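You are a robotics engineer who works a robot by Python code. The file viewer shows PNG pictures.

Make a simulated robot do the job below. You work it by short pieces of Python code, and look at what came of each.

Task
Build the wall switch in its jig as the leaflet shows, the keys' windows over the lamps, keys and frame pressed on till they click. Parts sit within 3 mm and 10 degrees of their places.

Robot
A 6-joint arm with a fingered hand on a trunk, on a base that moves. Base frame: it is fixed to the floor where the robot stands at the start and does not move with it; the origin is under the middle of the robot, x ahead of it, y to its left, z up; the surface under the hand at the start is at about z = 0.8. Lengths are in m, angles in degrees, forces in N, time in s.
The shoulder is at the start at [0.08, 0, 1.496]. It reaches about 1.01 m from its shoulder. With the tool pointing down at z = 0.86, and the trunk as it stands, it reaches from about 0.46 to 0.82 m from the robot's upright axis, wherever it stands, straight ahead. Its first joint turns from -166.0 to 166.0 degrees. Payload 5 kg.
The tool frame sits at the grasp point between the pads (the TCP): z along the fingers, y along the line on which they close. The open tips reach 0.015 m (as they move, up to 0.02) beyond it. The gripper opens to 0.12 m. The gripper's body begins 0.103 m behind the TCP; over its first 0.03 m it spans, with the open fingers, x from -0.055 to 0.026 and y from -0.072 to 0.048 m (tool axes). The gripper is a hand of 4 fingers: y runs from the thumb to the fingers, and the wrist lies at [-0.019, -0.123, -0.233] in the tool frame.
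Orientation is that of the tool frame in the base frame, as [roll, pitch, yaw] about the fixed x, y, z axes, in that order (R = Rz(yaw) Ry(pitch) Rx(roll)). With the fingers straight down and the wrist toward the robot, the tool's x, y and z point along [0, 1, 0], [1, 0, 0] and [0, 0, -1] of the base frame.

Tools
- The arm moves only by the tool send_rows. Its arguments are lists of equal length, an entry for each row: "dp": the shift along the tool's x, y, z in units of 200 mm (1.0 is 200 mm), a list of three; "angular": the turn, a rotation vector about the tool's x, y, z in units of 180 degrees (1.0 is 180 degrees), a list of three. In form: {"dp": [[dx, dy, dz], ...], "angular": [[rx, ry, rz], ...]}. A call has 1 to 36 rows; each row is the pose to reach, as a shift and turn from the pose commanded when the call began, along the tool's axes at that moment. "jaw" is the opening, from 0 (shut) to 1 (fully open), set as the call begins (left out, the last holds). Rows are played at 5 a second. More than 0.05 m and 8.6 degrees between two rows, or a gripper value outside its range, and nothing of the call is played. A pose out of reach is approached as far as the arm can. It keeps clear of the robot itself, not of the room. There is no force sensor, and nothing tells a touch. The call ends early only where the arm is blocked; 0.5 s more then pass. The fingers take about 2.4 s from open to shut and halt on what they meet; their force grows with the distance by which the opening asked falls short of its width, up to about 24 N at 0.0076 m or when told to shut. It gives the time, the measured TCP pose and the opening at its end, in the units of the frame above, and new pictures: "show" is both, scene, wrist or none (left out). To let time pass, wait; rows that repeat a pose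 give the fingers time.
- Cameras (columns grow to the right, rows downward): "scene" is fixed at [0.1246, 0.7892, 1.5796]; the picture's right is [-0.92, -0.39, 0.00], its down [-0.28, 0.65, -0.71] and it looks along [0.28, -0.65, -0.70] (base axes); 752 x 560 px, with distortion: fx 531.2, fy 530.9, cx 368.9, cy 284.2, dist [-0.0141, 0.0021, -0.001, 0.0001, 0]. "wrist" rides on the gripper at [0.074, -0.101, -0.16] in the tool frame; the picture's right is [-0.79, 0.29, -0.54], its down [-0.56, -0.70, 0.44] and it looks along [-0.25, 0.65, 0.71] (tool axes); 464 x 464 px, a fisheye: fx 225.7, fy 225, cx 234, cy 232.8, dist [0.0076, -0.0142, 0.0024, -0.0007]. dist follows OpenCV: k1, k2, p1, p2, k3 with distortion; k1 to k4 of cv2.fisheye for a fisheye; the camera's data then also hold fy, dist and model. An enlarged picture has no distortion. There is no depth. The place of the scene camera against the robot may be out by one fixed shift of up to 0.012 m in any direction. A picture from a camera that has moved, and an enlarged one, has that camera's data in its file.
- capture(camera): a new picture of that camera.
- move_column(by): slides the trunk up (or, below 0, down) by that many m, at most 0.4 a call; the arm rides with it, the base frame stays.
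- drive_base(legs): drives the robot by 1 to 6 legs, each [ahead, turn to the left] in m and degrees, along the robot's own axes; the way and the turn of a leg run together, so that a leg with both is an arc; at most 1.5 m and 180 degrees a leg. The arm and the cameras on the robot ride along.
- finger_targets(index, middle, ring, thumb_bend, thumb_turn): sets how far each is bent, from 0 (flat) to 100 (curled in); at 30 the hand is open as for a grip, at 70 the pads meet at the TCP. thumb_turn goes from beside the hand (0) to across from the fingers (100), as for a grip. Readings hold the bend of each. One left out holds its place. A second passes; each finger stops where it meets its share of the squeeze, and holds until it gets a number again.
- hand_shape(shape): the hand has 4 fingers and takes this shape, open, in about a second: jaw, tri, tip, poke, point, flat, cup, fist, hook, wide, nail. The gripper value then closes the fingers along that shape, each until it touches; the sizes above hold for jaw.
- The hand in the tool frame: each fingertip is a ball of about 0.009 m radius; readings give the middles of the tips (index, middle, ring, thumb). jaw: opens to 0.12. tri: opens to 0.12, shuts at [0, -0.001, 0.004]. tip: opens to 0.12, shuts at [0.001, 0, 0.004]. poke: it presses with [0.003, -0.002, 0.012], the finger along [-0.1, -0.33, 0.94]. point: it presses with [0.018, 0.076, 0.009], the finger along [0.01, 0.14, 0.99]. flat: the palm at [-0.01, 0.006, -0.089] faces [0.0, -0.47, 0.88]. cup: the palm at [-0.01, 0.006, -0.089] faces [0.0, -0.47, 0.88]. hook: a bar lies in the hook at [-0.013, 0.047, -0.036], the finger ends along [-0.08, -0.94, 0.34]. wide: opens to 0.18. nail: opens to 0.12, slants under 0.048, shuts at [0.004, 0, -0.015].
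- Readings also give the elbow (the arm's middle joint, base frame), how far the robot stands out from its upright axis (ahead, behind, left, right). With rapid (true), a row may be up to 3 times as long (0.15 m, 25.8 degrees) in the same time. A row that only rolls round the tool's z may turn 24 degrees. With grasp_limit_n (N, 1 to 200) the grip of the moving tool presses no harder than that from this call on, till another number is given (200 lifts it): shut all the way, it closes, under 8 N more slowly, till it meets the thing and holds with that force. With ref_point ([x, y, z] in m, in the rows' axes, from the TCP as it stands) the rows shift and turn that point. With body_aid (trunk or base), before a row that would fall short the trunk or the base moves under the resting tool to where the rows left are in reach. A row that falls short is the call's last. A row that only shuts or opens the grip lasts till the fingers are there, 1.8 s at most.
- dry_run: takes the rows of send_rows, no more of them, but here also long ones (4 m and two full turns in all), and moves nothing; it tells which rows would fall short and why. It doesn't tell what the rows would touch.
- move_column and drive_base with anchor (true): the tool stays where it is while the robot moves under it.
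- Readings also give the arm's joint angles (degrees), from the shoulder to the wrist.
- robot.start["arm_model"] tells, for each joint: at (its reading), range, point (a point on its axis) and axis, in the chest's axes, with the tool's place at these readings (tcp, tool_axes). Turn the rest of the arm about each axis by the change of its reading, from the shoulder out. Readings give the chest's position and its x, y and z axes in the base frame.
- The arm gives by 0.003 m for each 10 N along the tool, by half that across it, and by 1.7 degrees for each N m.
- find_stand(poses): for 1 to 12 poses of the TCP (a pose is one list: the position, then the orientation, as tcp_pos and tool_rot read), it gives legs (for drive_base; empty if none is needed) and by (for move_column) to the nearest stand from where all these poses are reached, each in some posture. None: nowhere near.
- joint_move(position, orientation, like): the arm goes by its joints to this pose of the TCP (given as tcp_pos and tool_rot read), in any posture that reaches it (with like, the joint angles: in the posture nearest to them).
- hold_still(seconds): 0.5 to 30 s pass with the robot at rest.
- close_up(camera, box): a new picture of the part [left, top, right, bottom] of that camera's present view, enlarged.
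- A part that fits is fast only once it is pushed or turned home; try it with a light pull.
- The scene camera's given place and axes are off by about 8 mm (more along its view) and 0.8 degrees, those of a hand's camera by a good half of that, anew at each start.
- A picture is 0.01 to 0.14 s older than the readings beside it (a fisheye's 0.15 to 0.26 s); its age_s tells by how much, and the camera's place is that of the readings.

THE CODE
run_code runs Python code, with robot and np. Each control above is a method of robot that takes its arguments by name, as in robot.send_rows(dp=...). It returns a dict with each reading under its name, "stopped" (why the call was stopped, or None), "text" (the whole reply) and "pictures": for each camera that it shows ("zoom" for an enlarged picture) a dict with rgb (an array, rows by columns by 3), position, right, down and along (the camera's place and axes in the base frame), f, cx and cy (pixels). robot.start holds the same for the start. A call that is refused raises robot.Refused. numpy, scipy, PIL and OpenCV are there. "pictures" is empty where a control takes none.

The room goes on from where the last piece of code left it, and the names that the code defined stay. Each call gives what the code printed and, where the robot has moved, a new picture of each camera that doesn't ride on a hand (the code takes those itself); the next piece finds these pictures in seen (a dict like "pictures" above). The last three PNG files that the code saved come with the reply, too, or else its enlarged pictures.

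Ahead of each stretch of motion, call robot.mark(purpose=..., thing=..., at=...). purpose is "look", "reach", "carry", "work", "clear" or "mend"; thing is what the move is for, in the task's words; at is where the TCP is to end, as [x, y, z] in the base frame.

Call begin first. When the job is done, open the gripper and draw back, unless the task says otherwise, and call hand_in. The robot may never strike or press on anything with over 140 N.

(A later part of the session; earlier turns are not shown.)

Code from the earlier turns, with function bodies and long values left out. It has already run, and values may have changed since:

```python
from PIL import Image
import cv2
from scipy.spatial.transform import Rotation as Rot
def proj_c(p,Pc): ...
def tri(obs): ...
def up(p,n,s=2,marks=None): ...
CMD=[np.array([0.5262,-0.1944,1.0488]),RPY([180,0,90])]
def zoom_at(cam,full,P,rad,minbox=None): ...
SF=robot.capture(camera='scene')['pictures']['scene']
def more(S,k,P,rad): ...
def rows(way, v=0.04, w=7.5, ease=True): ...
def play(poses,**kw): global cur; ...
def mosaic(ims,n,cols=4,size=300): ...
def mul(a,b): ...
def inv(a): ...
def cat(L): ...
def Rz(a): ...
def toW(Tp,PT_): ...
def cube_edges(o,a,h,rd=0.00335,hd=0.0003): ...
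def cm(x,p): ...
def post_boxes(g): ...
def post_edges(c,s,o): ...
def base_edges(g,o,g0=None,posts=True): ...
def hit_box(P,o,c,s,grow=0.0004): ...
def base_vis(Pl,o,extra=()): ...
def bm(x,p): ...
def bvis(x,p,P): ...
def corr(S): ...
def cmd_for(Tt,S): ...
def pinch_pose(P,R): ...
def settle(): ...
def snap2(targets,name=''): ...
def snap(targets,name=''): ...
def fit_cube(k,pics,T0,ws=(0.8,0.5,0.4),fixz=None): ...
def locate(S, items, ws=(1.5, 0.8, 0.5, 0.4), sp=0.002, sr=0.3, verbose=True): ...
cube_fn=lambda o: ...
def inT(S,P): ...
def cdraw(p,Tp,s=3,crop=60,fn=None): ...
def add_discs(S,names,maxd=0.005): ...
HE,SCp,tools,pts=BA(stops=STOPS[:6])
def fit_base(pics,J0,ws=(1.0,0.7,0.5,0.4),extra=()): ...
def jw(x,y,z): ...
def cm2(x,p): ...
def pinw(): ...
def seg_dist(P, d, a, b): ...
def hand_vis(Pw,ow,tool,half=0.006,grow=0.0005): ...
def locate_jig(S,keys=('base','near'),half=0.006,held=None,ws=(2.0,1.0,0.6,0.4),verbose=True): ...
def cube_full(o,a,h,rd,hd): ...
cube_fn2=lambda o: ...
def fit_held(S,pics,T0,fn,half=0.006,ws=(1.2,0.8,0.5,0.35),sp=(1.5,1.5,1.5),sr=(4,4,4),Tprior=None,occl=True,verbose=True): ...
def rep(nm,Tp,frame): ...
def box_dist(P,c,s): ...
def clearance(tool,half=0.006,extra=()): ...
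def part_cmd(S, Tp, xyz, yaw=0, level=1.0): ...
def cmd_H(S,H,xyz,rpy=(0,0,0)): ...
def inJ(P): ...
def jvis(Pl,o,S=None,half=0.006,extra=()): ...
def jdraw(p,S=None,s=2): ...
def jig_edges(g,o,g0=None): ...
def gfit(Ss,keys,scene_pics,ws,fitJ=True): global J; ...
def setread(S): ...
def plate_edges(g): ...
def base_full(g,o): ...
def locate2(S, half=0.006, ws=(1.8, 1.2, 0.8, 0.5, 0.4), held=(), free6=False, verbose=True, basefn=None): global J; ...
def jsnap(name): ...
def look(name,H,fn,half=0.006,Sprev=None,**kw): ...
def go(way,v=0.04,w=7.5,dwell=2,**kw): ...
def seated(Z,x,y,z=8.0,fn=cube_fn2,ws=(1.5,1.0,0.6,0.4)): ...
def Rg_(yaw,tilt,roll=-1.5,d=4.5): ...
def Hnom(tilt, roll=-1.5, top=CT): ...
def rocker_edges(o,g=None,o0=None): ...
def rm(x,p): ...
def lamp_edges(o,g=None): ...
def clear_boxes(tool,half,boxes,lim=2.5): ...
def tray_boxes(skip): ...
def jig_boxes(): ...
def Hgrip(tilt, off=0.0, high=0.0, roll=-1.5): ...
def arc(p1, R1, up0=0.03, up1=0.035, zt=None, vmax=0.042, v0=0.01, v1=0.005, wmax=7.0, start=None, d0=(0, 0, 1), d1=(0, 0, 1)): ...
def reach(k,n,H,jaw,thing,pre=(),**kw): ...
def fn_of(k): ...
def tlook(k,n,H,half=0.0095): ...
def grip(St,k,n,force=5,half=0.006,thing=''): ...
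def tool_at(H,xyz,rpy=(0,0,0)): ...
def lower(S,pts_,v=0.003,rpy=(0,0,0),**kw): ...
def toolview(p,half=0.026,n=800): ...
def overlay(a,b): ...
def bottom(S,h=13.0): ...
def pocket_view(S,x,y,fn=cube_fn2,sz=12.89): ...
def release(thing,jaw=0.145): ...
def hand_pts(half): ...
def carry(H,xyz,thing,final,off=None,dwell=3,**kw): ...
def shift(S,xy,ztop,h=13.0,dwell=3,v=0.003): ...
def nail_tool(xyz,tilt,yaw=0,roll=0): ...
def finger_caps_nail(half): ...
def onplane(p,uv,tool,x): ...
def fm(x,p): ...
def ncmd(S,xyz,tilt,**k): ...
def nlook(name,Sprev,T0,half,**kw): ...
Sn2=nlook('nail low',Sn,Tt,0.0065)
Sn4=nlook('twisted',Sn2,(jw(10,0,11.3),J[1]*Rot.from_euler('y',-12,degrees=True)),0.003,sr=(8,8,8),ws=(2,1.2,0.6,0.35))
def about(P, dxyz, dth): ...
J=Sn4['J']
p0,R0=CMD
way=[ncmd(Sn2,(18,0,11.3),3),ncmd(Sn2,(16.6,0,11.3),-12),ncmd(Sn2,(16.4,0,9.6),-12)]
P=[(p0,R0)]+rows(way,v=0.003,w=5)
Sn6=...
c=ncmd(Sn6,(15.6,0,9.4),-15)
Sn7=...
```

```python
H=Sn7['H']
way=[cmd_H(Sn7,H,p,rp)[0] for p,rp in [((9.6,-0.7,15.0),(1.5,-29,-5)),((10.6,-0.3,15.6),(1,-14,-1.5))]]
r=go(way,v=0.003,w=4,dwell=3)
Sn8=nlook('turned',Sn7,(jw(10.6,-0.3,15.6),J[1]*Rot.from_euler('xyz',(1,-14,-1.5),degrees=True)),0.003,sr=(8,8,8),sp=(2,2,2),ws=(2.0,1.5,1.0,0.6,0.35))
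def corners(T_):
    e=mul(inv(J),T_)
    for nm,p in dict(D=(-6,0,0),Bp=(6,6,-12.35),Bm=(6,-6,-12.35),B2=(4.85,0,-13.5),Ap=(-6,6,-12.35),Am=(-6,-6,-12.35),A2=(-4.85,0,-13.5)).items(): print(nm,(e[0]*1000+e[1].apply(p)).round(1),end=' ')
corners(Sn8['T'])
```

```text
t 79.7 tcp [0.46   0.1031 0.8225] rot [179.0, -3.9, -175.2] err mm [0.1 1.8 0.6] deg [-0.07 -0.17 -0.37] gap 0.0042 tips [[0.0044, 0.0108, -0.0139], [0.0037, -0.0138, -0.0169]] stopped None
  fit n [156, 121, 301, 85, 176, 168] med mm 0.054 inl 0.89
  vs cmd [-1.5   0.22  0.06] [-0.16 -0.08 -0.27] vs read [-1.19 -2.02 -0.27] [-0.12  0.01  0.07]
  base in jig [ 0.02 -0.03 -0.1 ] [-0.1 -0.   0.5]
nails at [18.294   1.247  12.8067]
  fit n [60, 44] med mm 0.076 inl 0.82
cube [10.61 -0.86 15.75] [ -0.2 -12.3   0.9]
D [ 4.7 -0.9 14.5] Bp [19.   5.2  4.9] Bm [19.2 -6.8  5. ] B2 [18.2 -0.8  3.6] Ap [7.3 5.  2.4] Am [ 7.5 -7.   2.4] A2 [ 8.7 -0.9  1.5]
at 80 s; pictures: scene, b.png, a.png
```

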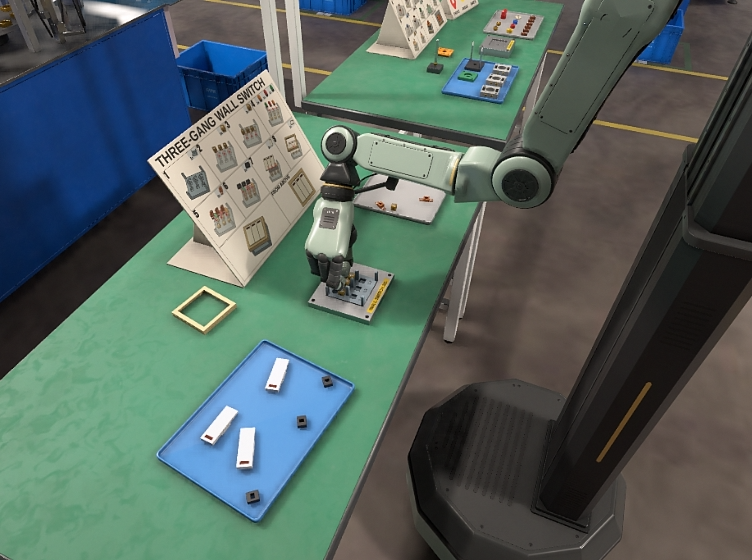

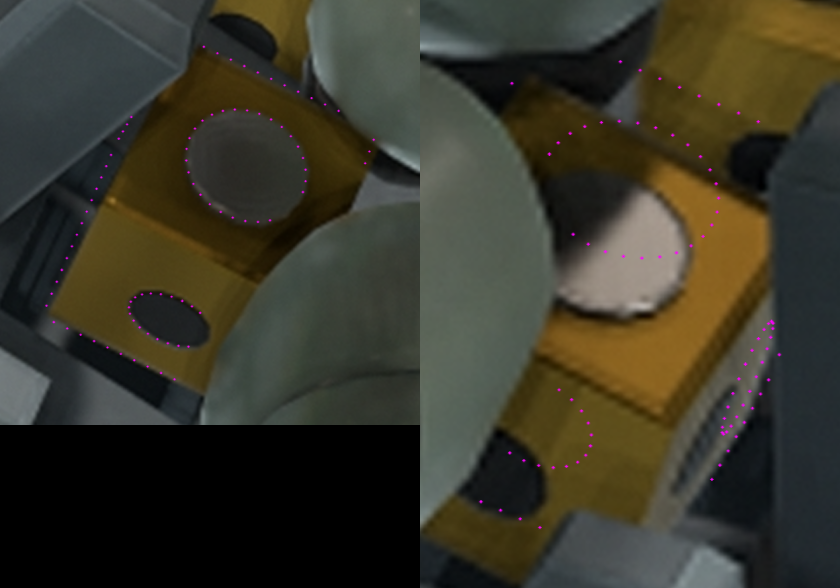

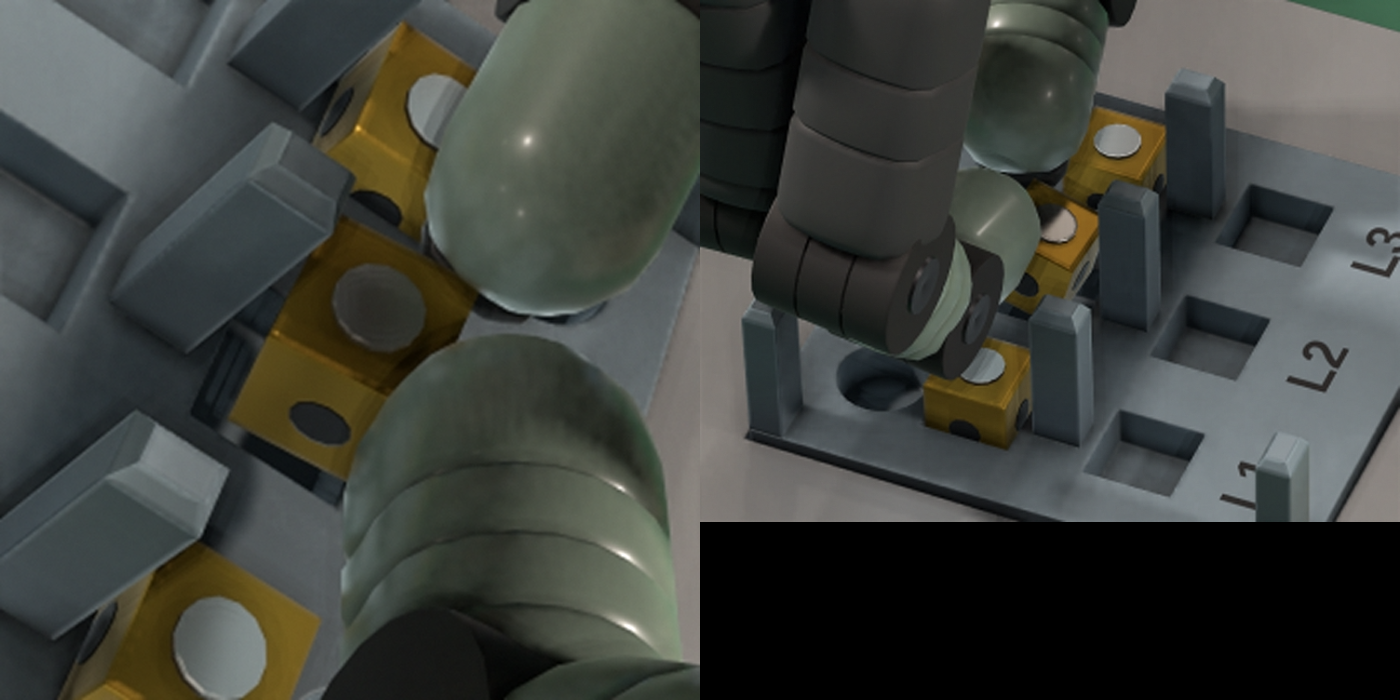

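```python
X,e=tri([(Sn8['z']['cube'],np.array([379,307])*464/700),(Sn8['scene']['cube'],np.array([355,224])*752/700)]); print(inJ(X),e)
T0=(X-[0,0,0.0004],J[1]*Rot.from_euler('xyz',(0,-13,0),degrees=True))
Sn8['T']=fit_held(Sn8,[Sn8['z']['cube'],Sn8['scene']['cube']],T0,cube_fn2,0.002,sr=(8,8,8),ws=(1.2,0.8,0.5,0.35)); rep('cube',Sn8['T'],J); Sn8['H']=mul(inv(Sn8['est']),Sn8['T']); corners(Sn8['T']); mosaic(fit_held.ims,'b.png',2,520)
```

```text
[11.0894  0.3858 14.1704] [0.0002, 0.0002]
  fit n [76, 57] med mm 0.042 inl 0.87
cube [11.44  0.45 13.85] [ -0.5 -13.2  -2.7]
D [ 5.6  0.7 12.5] Bp [20.4  5.9  3.1] Bm [19.8 -6.1  3.2] B2 [19.2 -0.   1.8] Ap [8.7 6.5 0.4] Am [ 8.1 -5.5  0.5] A2 [ 9.8  0.4 -0.4]
at 80 s; pictures: b.png
```

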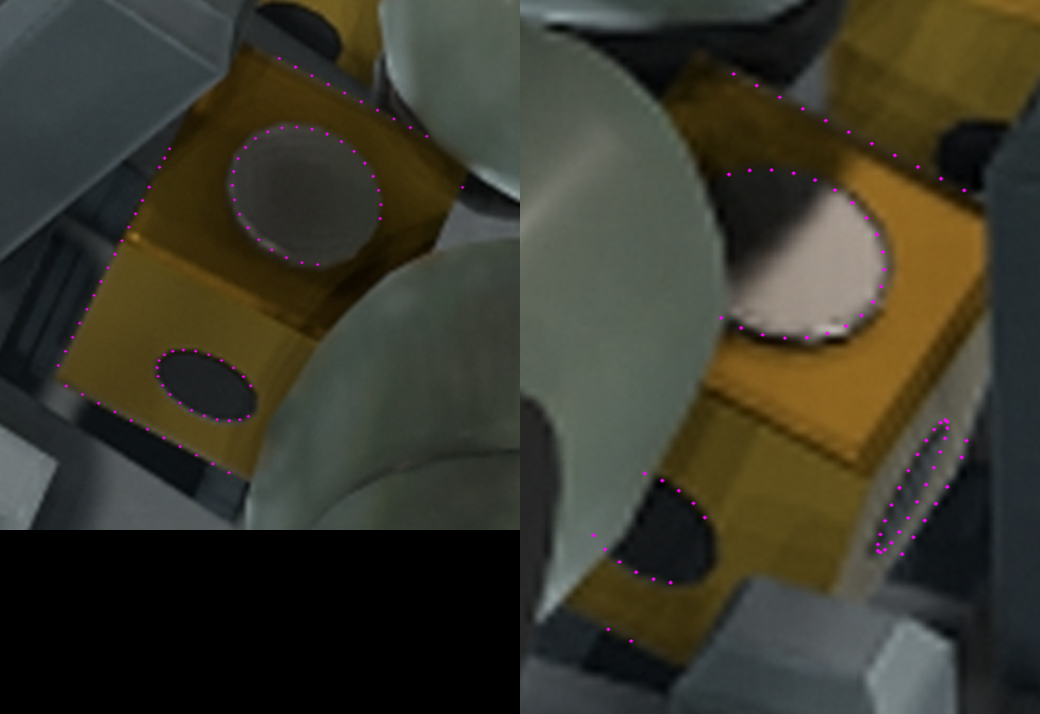

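```python
H=Sn8['H']
way=[cmd_H(Sn8,H,p,(0,-13,-0.7))[0] for p in [(9.9,0.1,13.6),(9.8,0.05,11.2)]]
r=play(way+[way[-1]]*3)
Sn9=nlook('in mouth',Sn8,(jw(9.8,0,11.4),J[1]*Rot.from_euler('xyz',(0,-13,-0.7),degrees=True)),0.002,sr=(5,5,5),sp=(1.5,1.5,1.5),ws=(1.5,1.0,0.6,0.35)); corners(Sn9['T'])
```

```text
t 81.1 tcp [0.4583 0.1034 0.8196] rot [178.5, -3.9, -172.7] err mm [0.1 2.1 0.3] deg [-0.06 -0.28 -0.02] gap 0.0046 tips [[0.0044, 0.0108, -0.0139], [0.0029, -0.0128, -0.0172]] stopped None
  fit n [145, 116, 274, 85, 171, 164] med mm 0.05 inl 0.91
  vs cmd [-1.35 -0.14  1.09] [-0.07 -0.27 -0.11] vs read [-1.22 -2.28  0.09] [-0.03 -0.04 -0.06]
  base in jig [-0.01 -0.07 -0.  ] [-0.   0.1  0.6]
nails at [16.7532  0.7409 11.0915]
  fit n [52, 28] med mm 0.046 inl 0.93
cube [ 9.38 -0.12 12.49] [ -1.1 -14.2  -0.9]
D [ 3.6 -0.  11. ] Bp [18.3  5.5  1.9] Bm [18.1 -6.5  2.1] B2 [17.4 -0.5  0.6] Ap [ 6.7  5.7 -1.1] Am [ 6.5 -6.3 -0.8] A2 [ 8.  -0.4 -1.8]
at 81 s; pictures: scene, b.png, a.png
```

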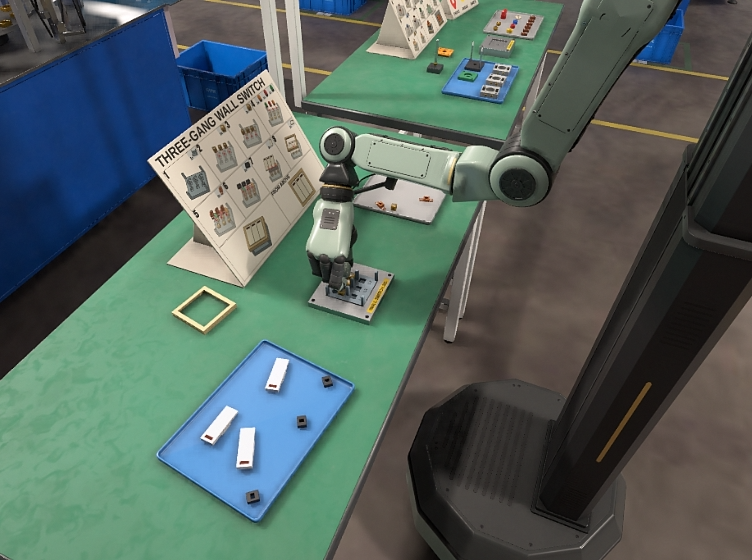

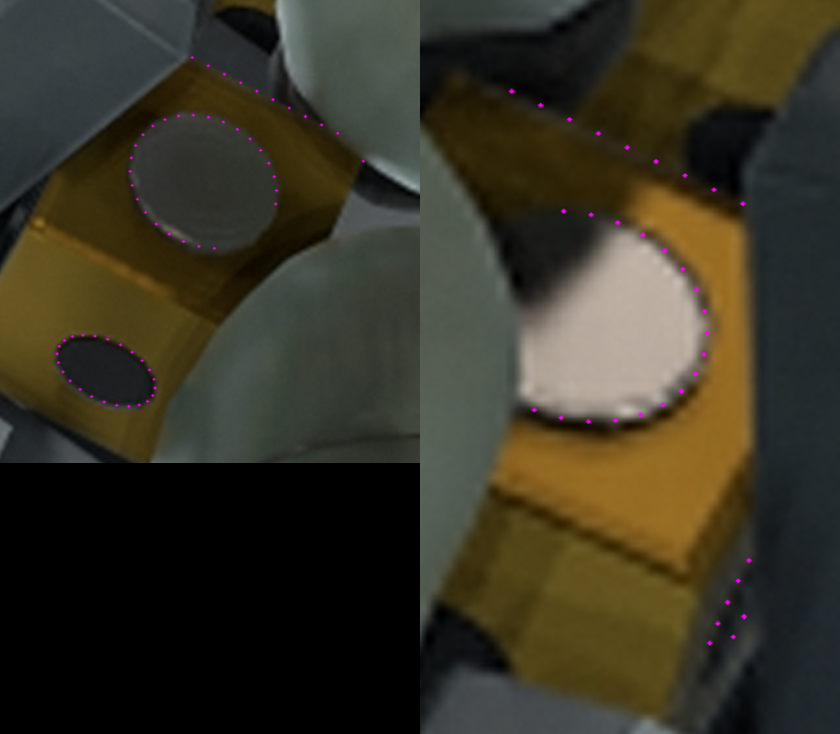

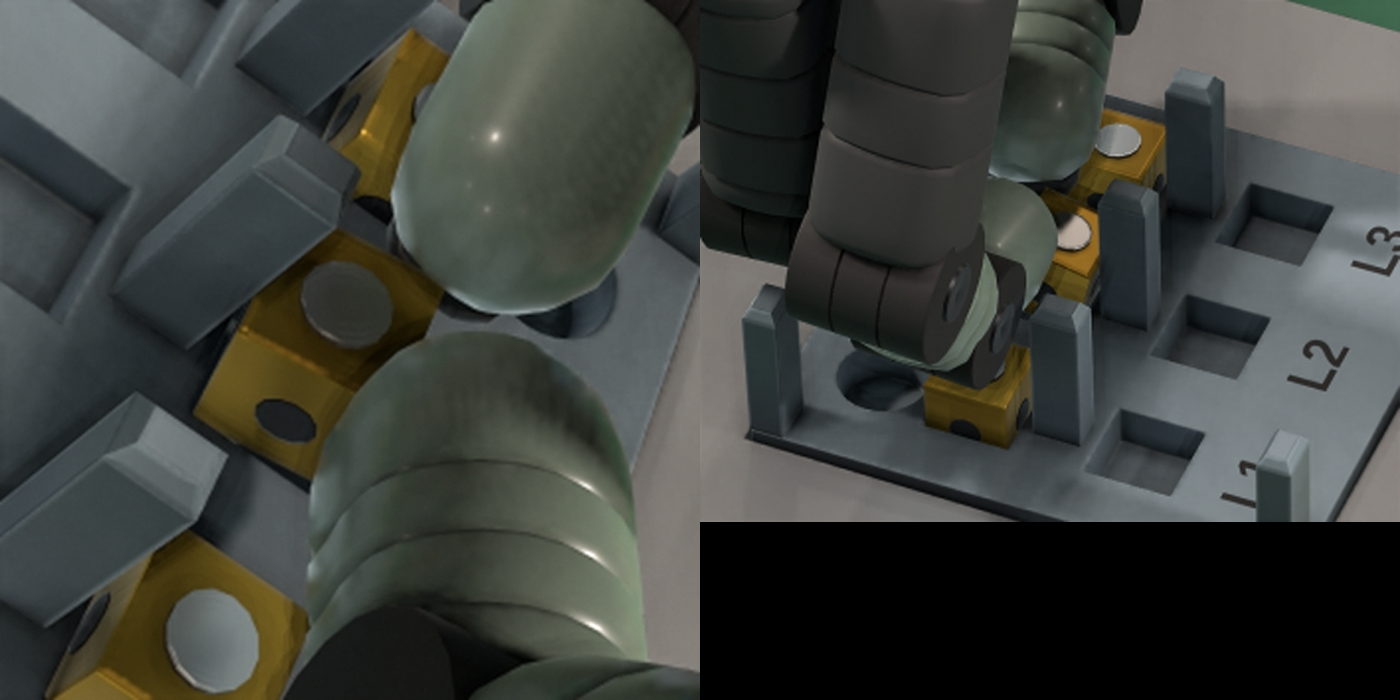

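```python
r=play([(CMD[0]+J[1].apply([0.0,0.0009,0.0008]),CMD[1]),(CMD[0]+J[1].apply([0.0002,0.0006,-0.0013]),CMD[1])]+[(CMD[0]+J[1].apply([0.0002,0.0006,-0.0013]),CMD[1])]*3)
Sn10=nlook('in mouth 2',Sn8,(jw(9.7,0.2,10.6),J[1]*Rot.from_euler('xyz',(0,-13,-0.7),degrees=True)),0.002,sr=(5,5,5),sp=(1.5,1.5,1.5),ws=(2.0,1.5,1.0,0.6,0.35)); corners(Sn10['T'])
```

```text
t 82.2 tcp [0.4582 0.1036 0.8194] rot [178.5, -3.9, -172.7] err mm [-0.1  1.7  1.4] deg [-0.06 -0.28 -0.02] gap 0.0044 tips [[0.0044, 0.0108, -0.0139], [0.0034, -0.0133, -0.0169]] stopped None
  fit n [141, 110, 271, 84, 169, 156] med mm 0.053 inl 0.91
  vs cmd [-1.64 -0.5   2.28] [-0.1  -0.31 -0.14] vs read [-1.23 -2.3   0.2 ] [-0.05 -0.07 -0.09]
  base in jig [-0.02 -0.04 -0.02] [-0.   0.   0.6]
nails at [16.6725  0.9607 10.9638]
  fit n [54, 28] med mm 0.046 inl 0.92
cube [ 9.4  -0.05 12.31] [ -1.1 -13.8  -1.2]
D [ 3.6  0.1 10.9] Bp [18.3  5.5  1.6] Bm [18.  -6.5  1.9] B2 [17.3 -0.5  0.4] Ap [ 6.7  5.8 -1.2] Am [ 6.4 -6.2 -1. ] A2 [ 7.9 -0.3 -2. ]
at 82 s; pictures: scene, b.png, a.png
```

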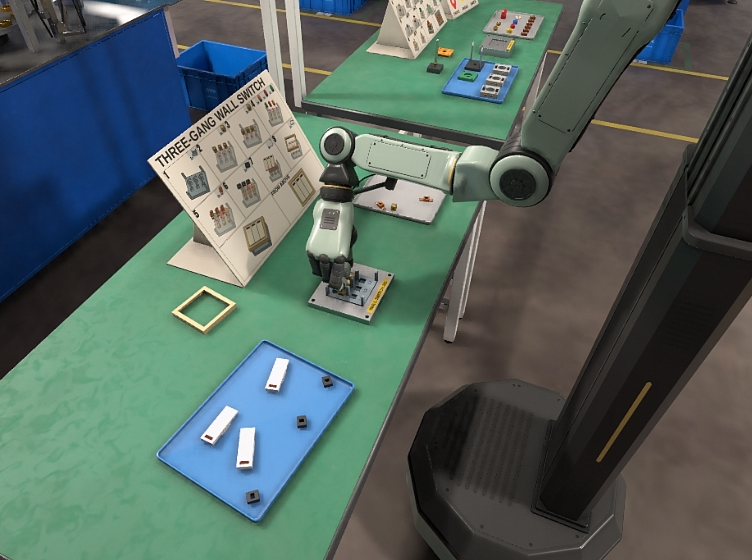

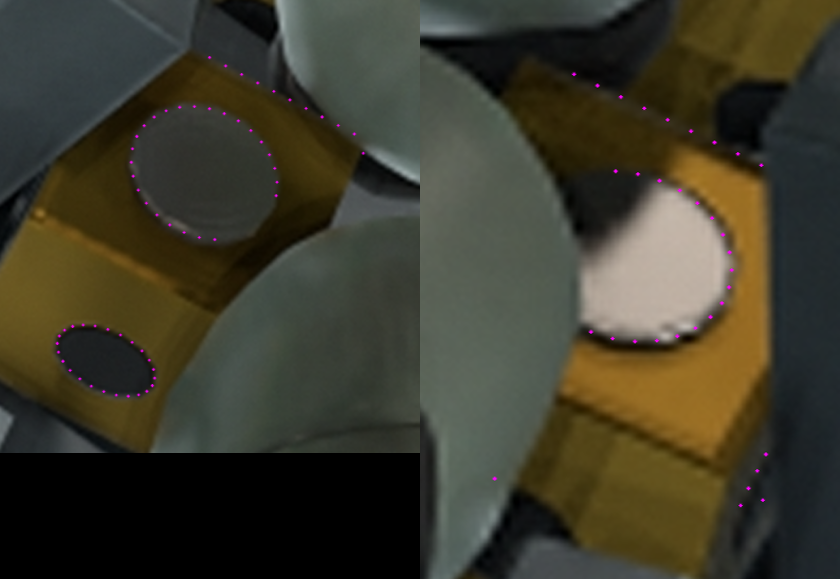

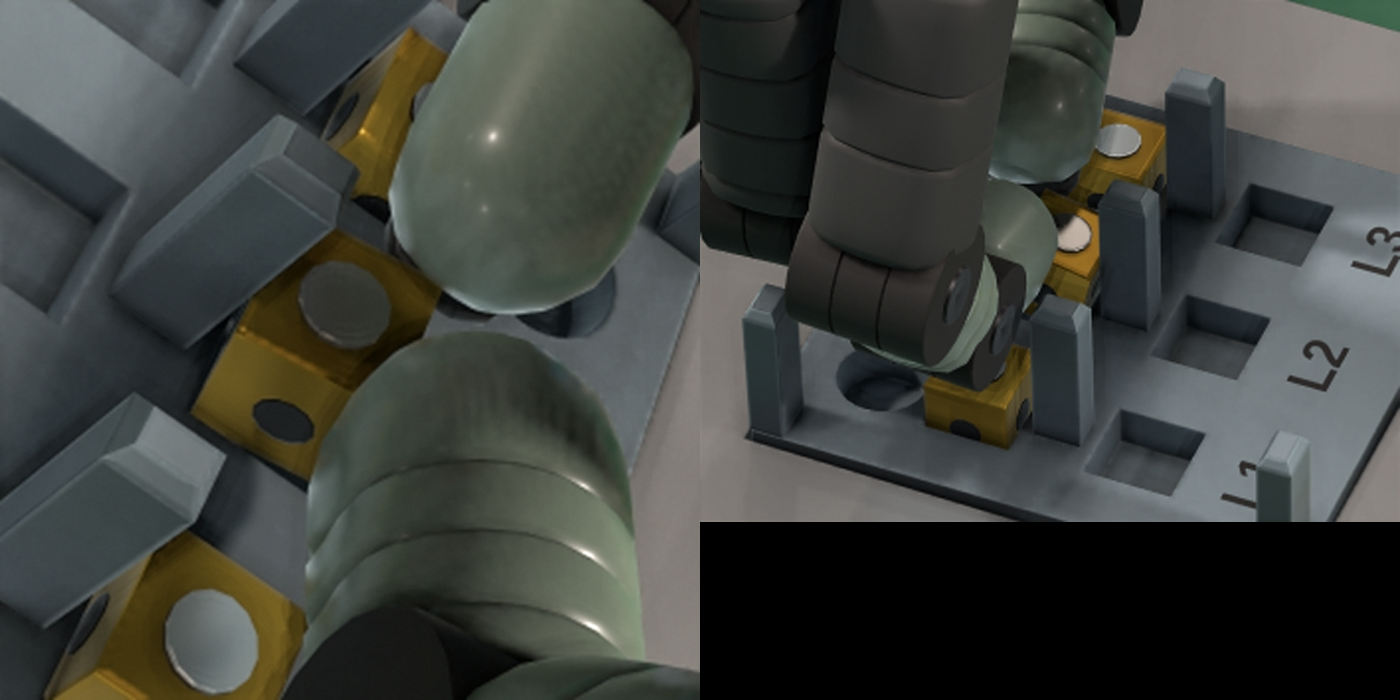

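```python
def toolview(p,c_tool=(0.001,0,0.002),half=0.026,n=800):
    c=mul(inv(HE),(np.array(c_tool),Rot.identity()))[0]; z=c/np.linalg.norm(c); x=np.cross([0,1,0],z); x/=np.linalg.norm(x); y=np.cross(z,x)
    a=np.linspace(-half,half,n); X,Y=np.meshgrid(a,a); P=c+X.ravel()[:,None]*x+Y.ravel()[:,None]*y
    m=proj_c(p,P).reshape(n,n,2).astype(np.float32); return cv2.remap(p['rgb'],m[...,0],m[...,1],cv2.INTER_CUBIC)
def overlay(a,b,**k):
    A,B=toolview(a,**k),toolview(b,**k); e=cv2.Canny(cv2.GaussianBlur(A,(0,0),1.5),14,34); B=B.copy(); B[e>0]=(255,0,255); return B
Image.fromarray(overlay(Sn8['z']['jig'],Sn10['z']['jig'],c_tool=(0,0,-0.015),half=0.05,n=1000)).save('a.png')
up(zoom_at('scene',SF,jw(25,0,25),0.05),'b.png',1.8)
more(Sn10,'w',Sn10['est'][0]+Sn10['est'][1].apply([0,0,-0.015]),0.055); up(Sn10['z']['w'],'c.png',2.2); print(Sn8['q'],Sn9['q'],Sn10['q'])
```

```text
[2.9, 6.9, 0.0, 82.0, 37.4, -96.9, -94.4] [2.9, 7.6, 0.0, 80.6, 37.6, -97.9, -96.6] [2.8, 7.5, 0.0, 80.6, 37.6, -97.9, -96.6]
at 82 s; pictures: a.png, b.png, c.png
```

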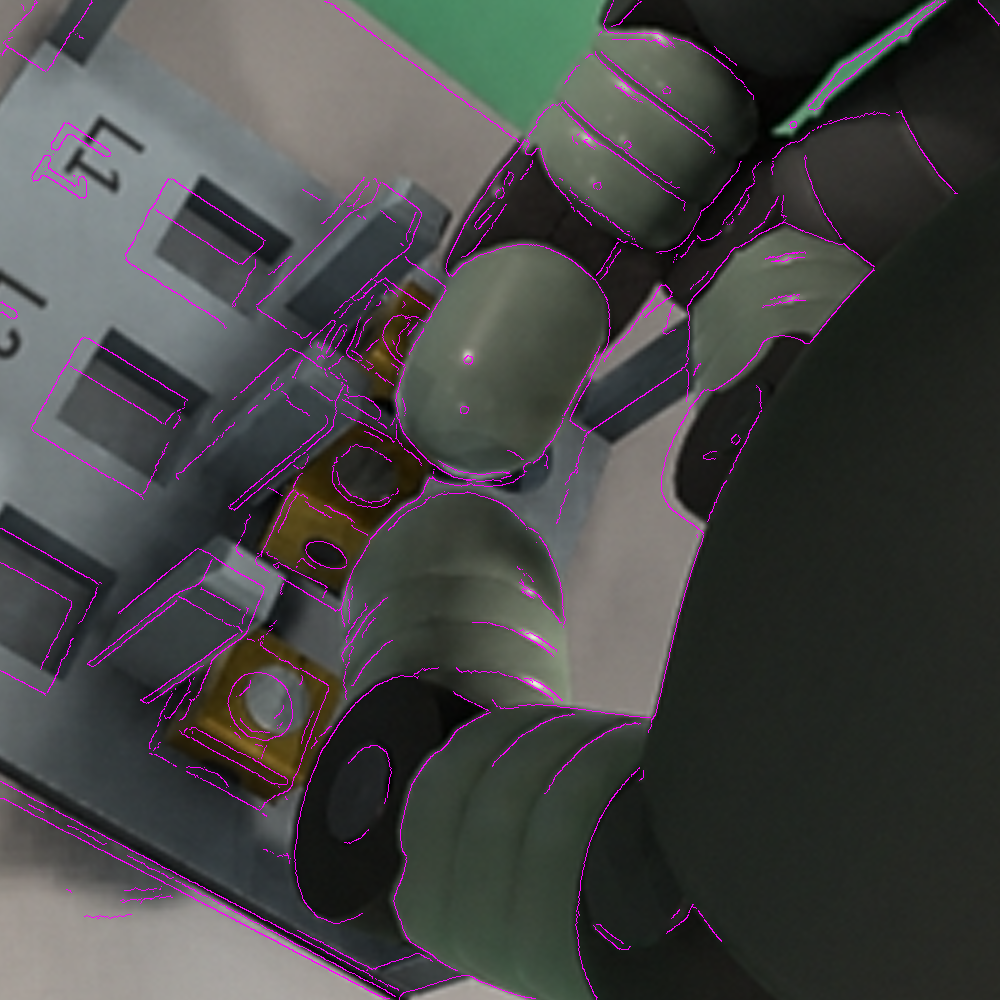

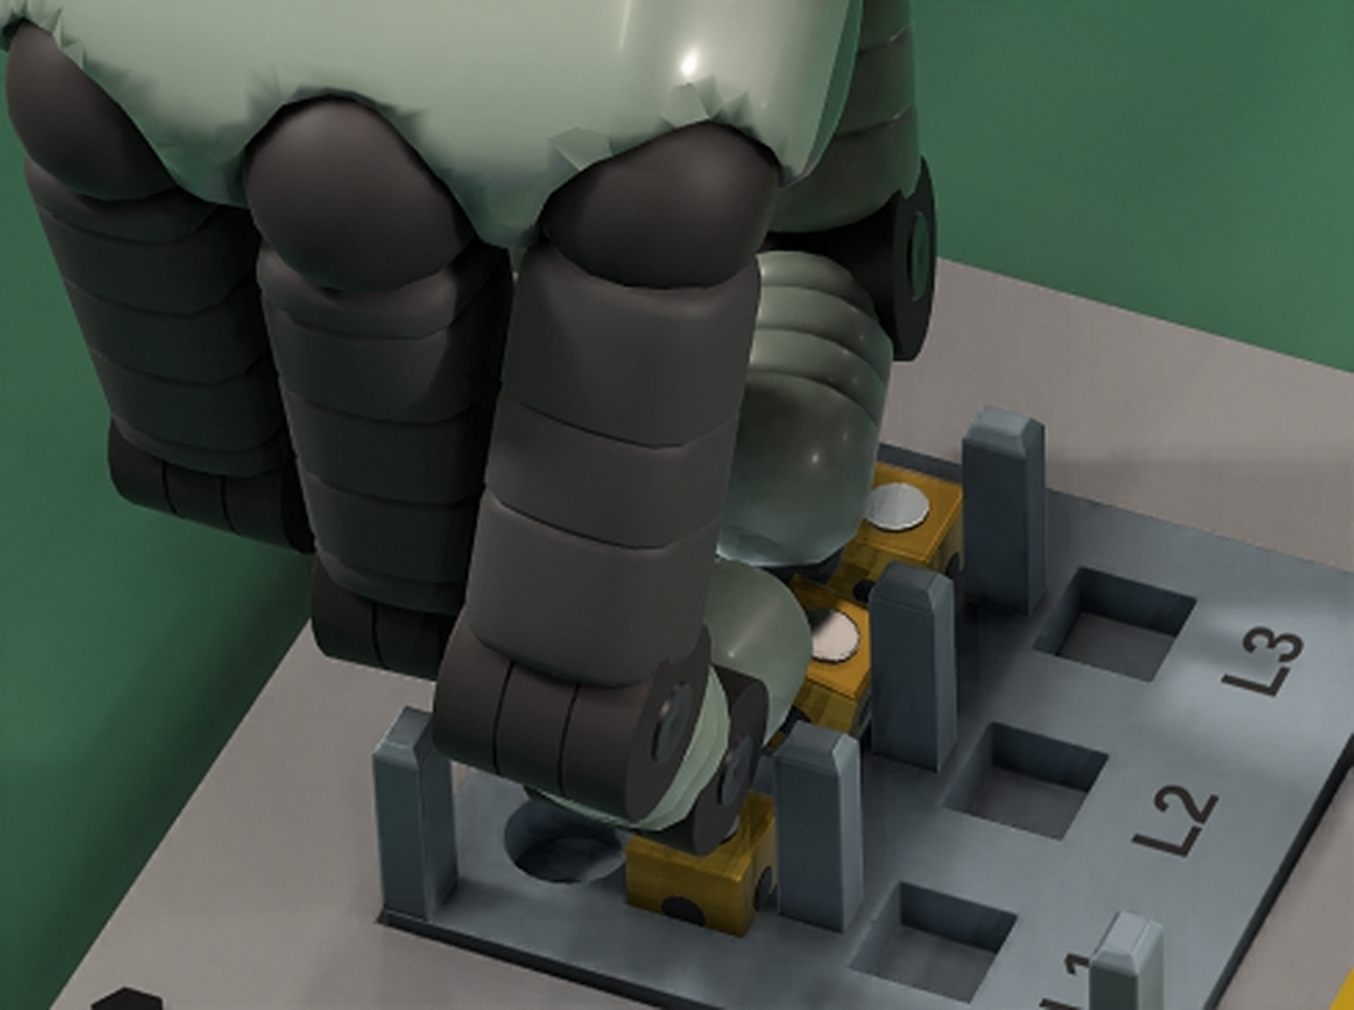

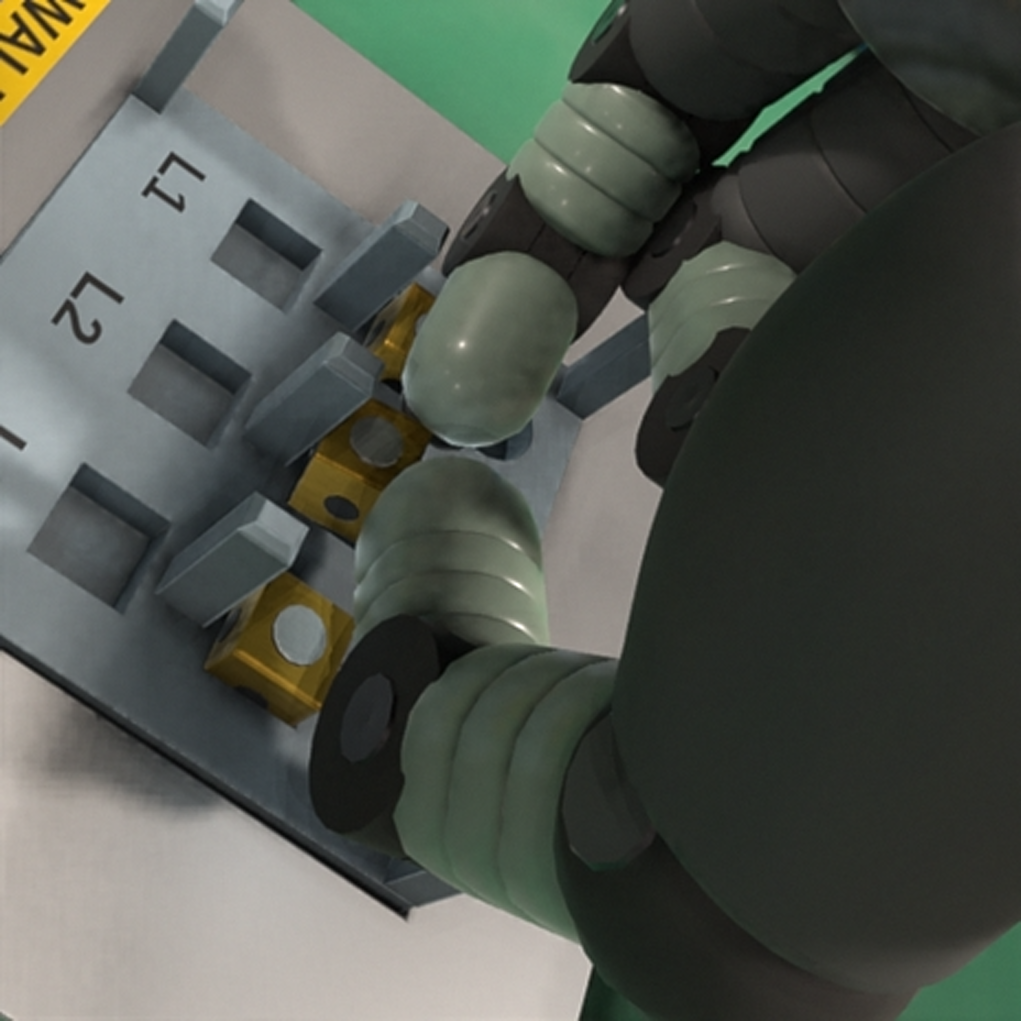

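```python
H=Sn10['H']
way=[cmd_H(Sn8,H,p,rp)[0] for p,rp in [((9.7,0,12.4),(0.5,-13.5,-0.8)),((9.7,-0.3,12.0),(2.2,-13.5,-0.5)),((9.7,-0.35,9.9),(2.2,-13.5,-0.5))]]
r=play(way+[way[-1]]*3)
Sn11=nlook('in mouth 3',Sn8,(jw(9.7,-0.3,10.4),J[1]*Rot.from_euler('xyz',(2,-13,-0.7),degrees=True)),0.002,sr=(5,5,5),sp=(1.5,1.5,1.5),ws=(2.0,1.5,1.0,0.6,0.35)); corners(Sn11['T'])
```

```text
t 83.6 tcp [0.458  0.1027 0.82  ] rot [175.5, -3.5, -171.3] err mm [-0.4  1.2  2.2] deg [-0.29 -0.39 -0.4 ] gap 0.0045 tips [[0.0044, 0.0108, -0.0139], [0.0044, -0.0129, -0.0169]] stopped None
  fit n [137, 114, 263, 86, 175, 168] med mm 0.048 inl 0.94
  vs cmd [-2.2  -0.35  2.44] [-0.53 -0.45 -0.43] vs read [-1.58 -1.29  0.44] [-0.19 -0.14 -0.02]
  base in jig [ 0.03 -0.12  0.09] [-0.   0.3  0.6]
nails at [16.0769  0.5047 10.9294]
  fit n [46, 24] med mm 0.047 inl 0.88
cube [ 9.11 -0.11 10.95] [  0.1 -18.2   0.9]
D [ 3.4 -0.2  9.1] Bp [18.6  6.1  1.1] Bm [18.8 -5.9  1.1] B2 [17.9  0.  -0.4] Ap [ 7.2  5.9 -2.7] Am [ 7.4 -6.1 -2.7] A2 [ 8.7 -0.1 -3.4]
at 84 s; pictures: scene, b.png, a.png
```

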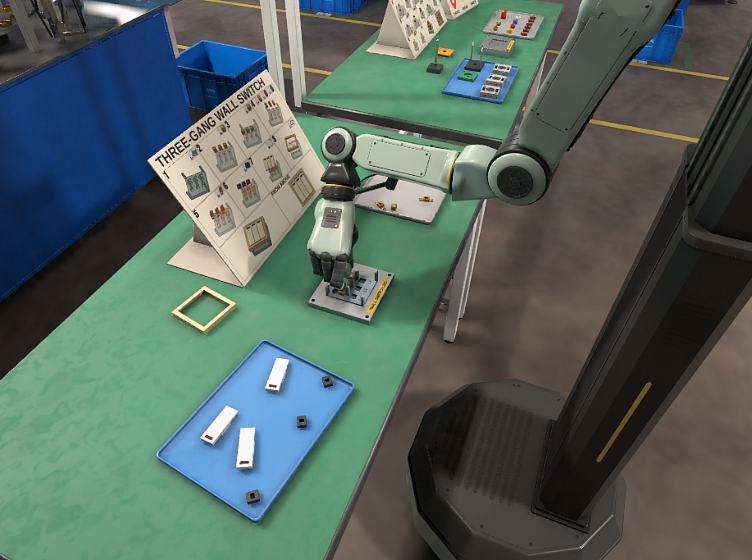

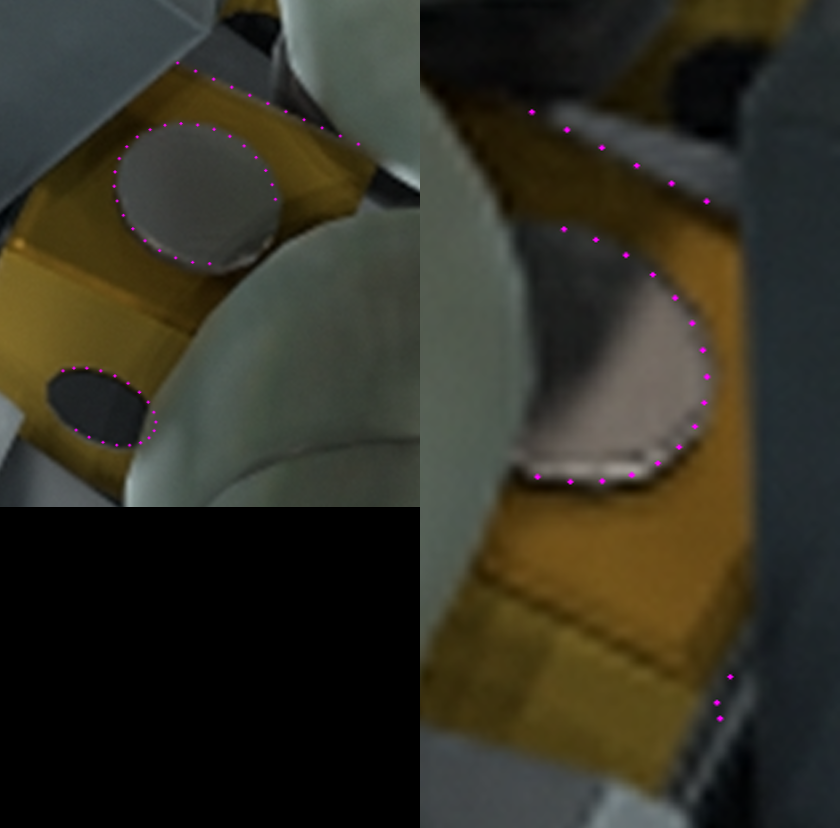

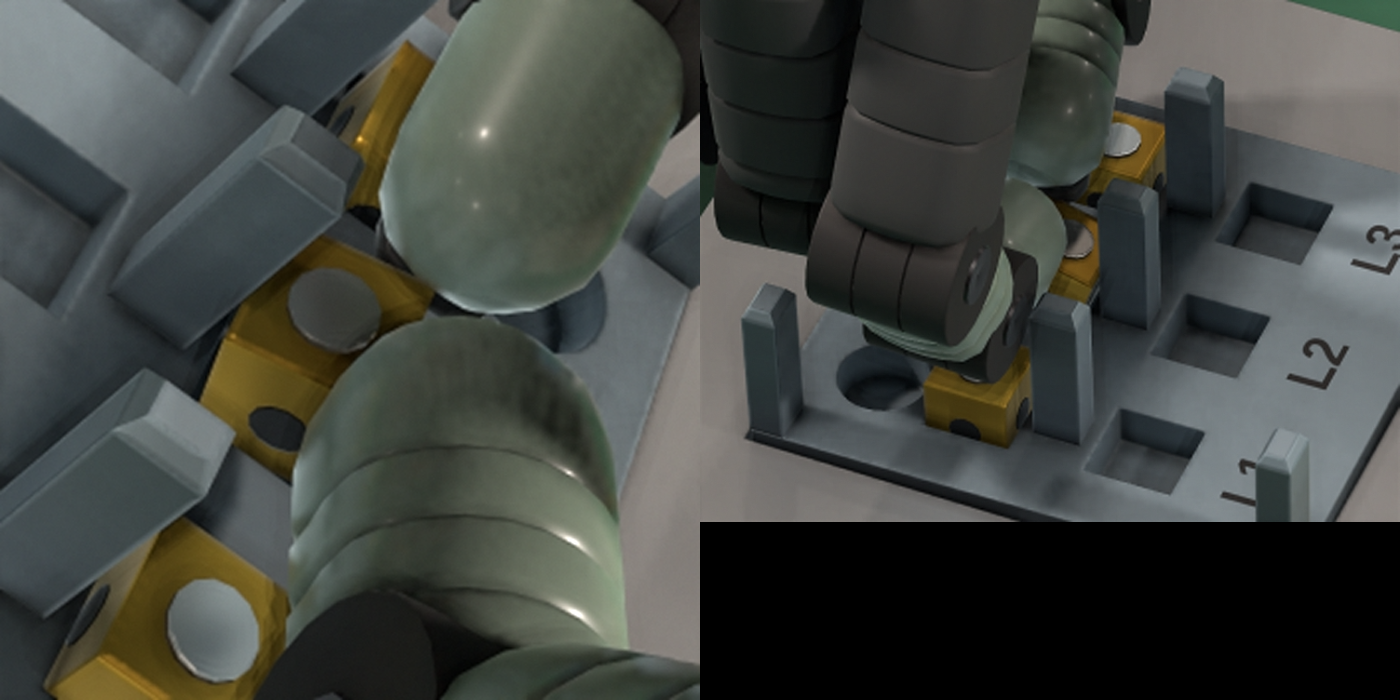

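```python
p0,R0=CMD
r=play([(p0+[0,0,0.0026],R0)]+[(p0+J[1].apply([0.0014,0,0.0029]),R0)]*4)
Sn12=nlook('drawn',Sn8,(jw(10.6,-0.1,11.3),J[1]*Rot.from_euler('xyz',(1,-11,0),degrees=True)),0.002,sr=(8,8,8),sp=(2,2,2),ws=(2.0,1.5,1.0,0.6,0.35)); corners(Sn12['T'])
```

```text
t 84.7 tcp [0.4593 0.1027 0.8221] rot [175.3, -3.6, -171.1] err mm [-0.5  1.1  1.4] deg [-0.1  -0.26 -0.21] gap 0.0045 tips [[0.0044, 0.0108, -0.0139], [0.0044, -0.0129, -0.0169]] stopped None
  fit n [144, 108, 269, 90, 184, 173] med mm 0.047 inl 0.92
  vs cmd [-2.89 -0.29  1.07] [-0.09 -0.3  -0.28] vs read [-1.47 -1.59 -0.02] [-0.02 -0.16 -0.08]
  base in jig [0.4  0.07 2.38] [0.  3.6 0.3]
nails at [15.8388  0.4314 11.0746]
  fit n [41, 22] med mm 0.051 inl 0.88
cube [ 9.12 -0.47 10.87] [ -0.7 -13.7   4.9]
D [ 3.3 -1.   9.5] Bp [17.4  6.1  0.2] Bm [18.3 -5.9  0.4] B2 [17.   0.  -1.1] Ap [ 5.7  5.1 -2.6] Am [ 6.7 -6.8 -2.5] A2 [ 7.6 -0.8 -3.4]
at 85 s; pictures: scene, b.png, a.png
```

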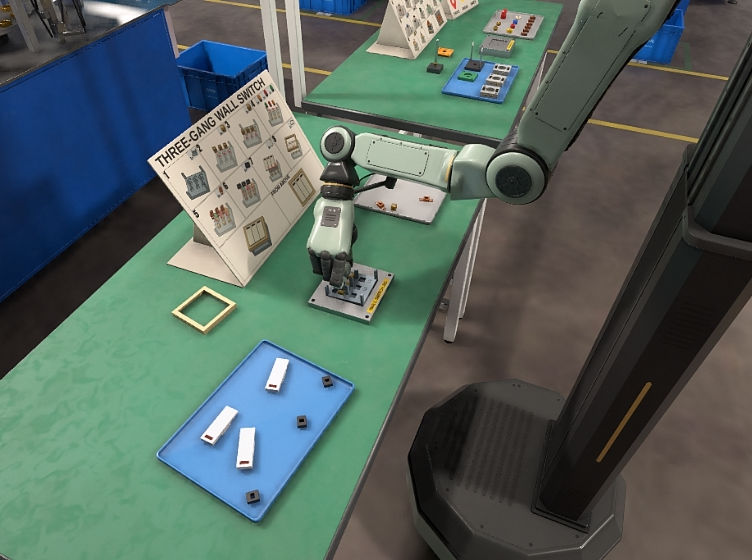

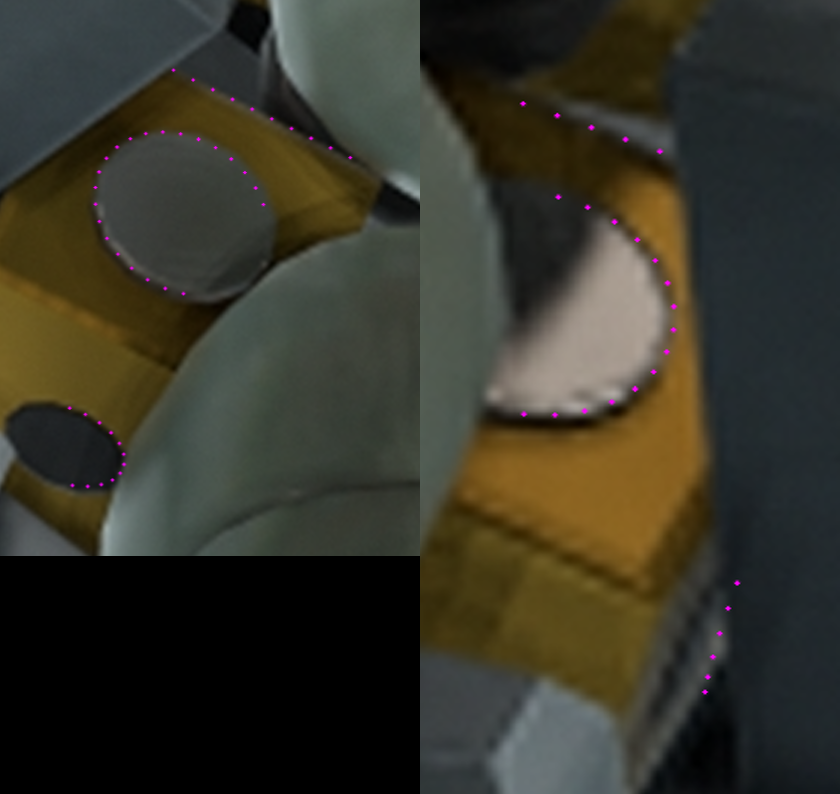

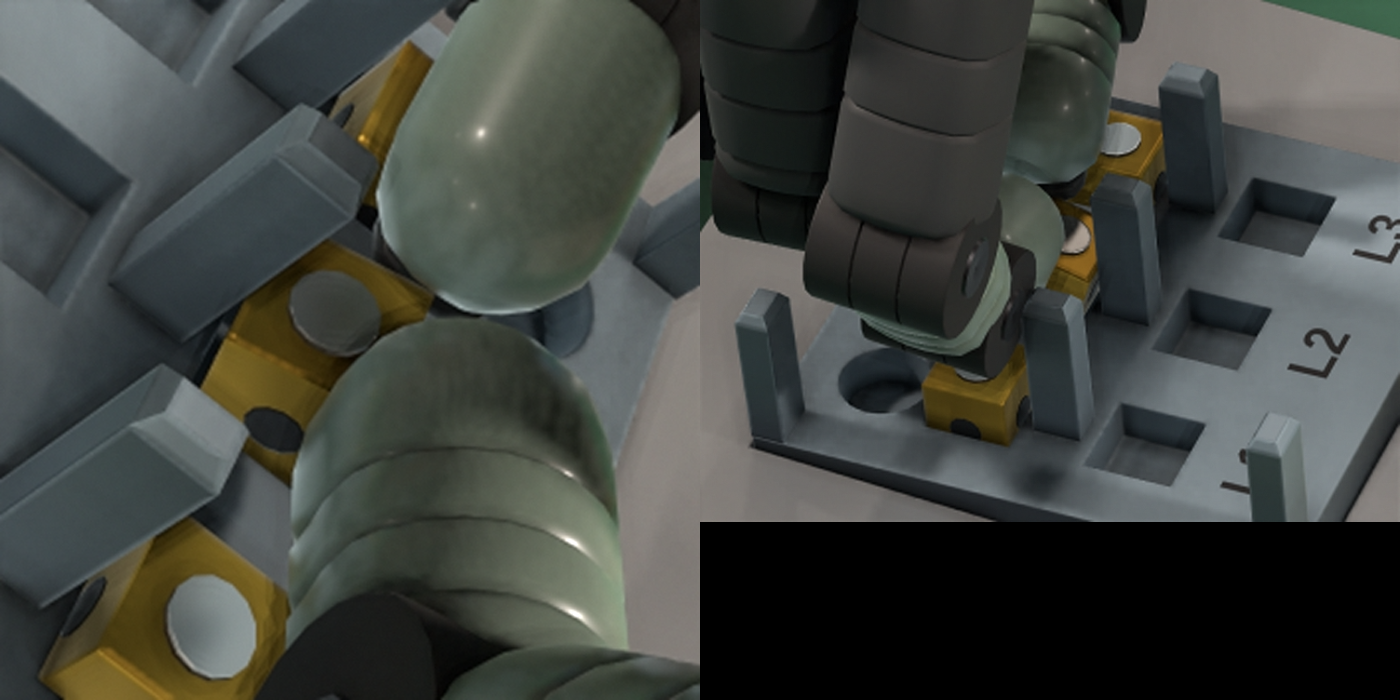

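```python
import inspect
Zs=zoom_at('scene',SF,jw(0,0,10),0.06)
W=robot.capture(camera='wrist')['pictures']['wrist']
Zw=zoom_at('wrist',W,jw(10,0,10),0.05)
mosaic([Zs['rgb'],Zw['rgb']],'a.png',2,750)
print(cur.keys()); print({k:cur[k] for k in cur if k not in('pictures','text')})
print(CMD[0],CMD[1].as_euler('xyz',degrees=True))
```

```text
dict_keys(['stopped', 'text', 't', 'tcp_pos', 'tool_rot', 'finger_gap', 'shape', 'bend', 'fingertips', 'joint angles', 'elbow', "joints allow a turn about the tool's z of", 'trunk travel left (down, up)', 'robot x, y, heading', 'stands out', 'chest position', 'chest axes', 'pictures'])
{'stopped': None, 't': 84.7, 'tcp_pos': [0.4593, 0.1027, 0.8221], 'tool_rot': [175.3, -3.6, -171.1], 'finger_gap': 0.0045, 'shape': 'nail', 'bend': [74.0, 100.0, 100.0, 48.0, 100.0], 'fingertips': [[0.0044, 0.0108, -0.0139], [-0.0112, -0.0035, -0.0697], [-0.0338, -0.0046, -0.078], [0.0044, -0.0129, -0.0169]], 'joint angles': [4.3, 8.4, 0.0, 78.5, 40.2, -99.2, -99.5], 'elbow': [0.1781, -0.0075, 1.0975], "joints allow a turn about the tool's z of": [200.0, -50.0], 'trunk travel left (down, up)': [-0.775, 0.065], 'robot x, y, heading': [0.003, -0.0016, 0.1], 'stands out': [0.562, 0.296, 0.338, 0.338], 'chest position': [-0.0, 0.0004, 1.4954], 'chest axes': [[1.0, 0.0001, 0.0003], [-0.0001, 1.0, 0.0], [-0.0003, 0.0, 1.0]]}
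[0.4598 0.1016 0.8207] [ 175.1567   -3.8378 -170.8818]
at 85 s; pictures: a.png
```

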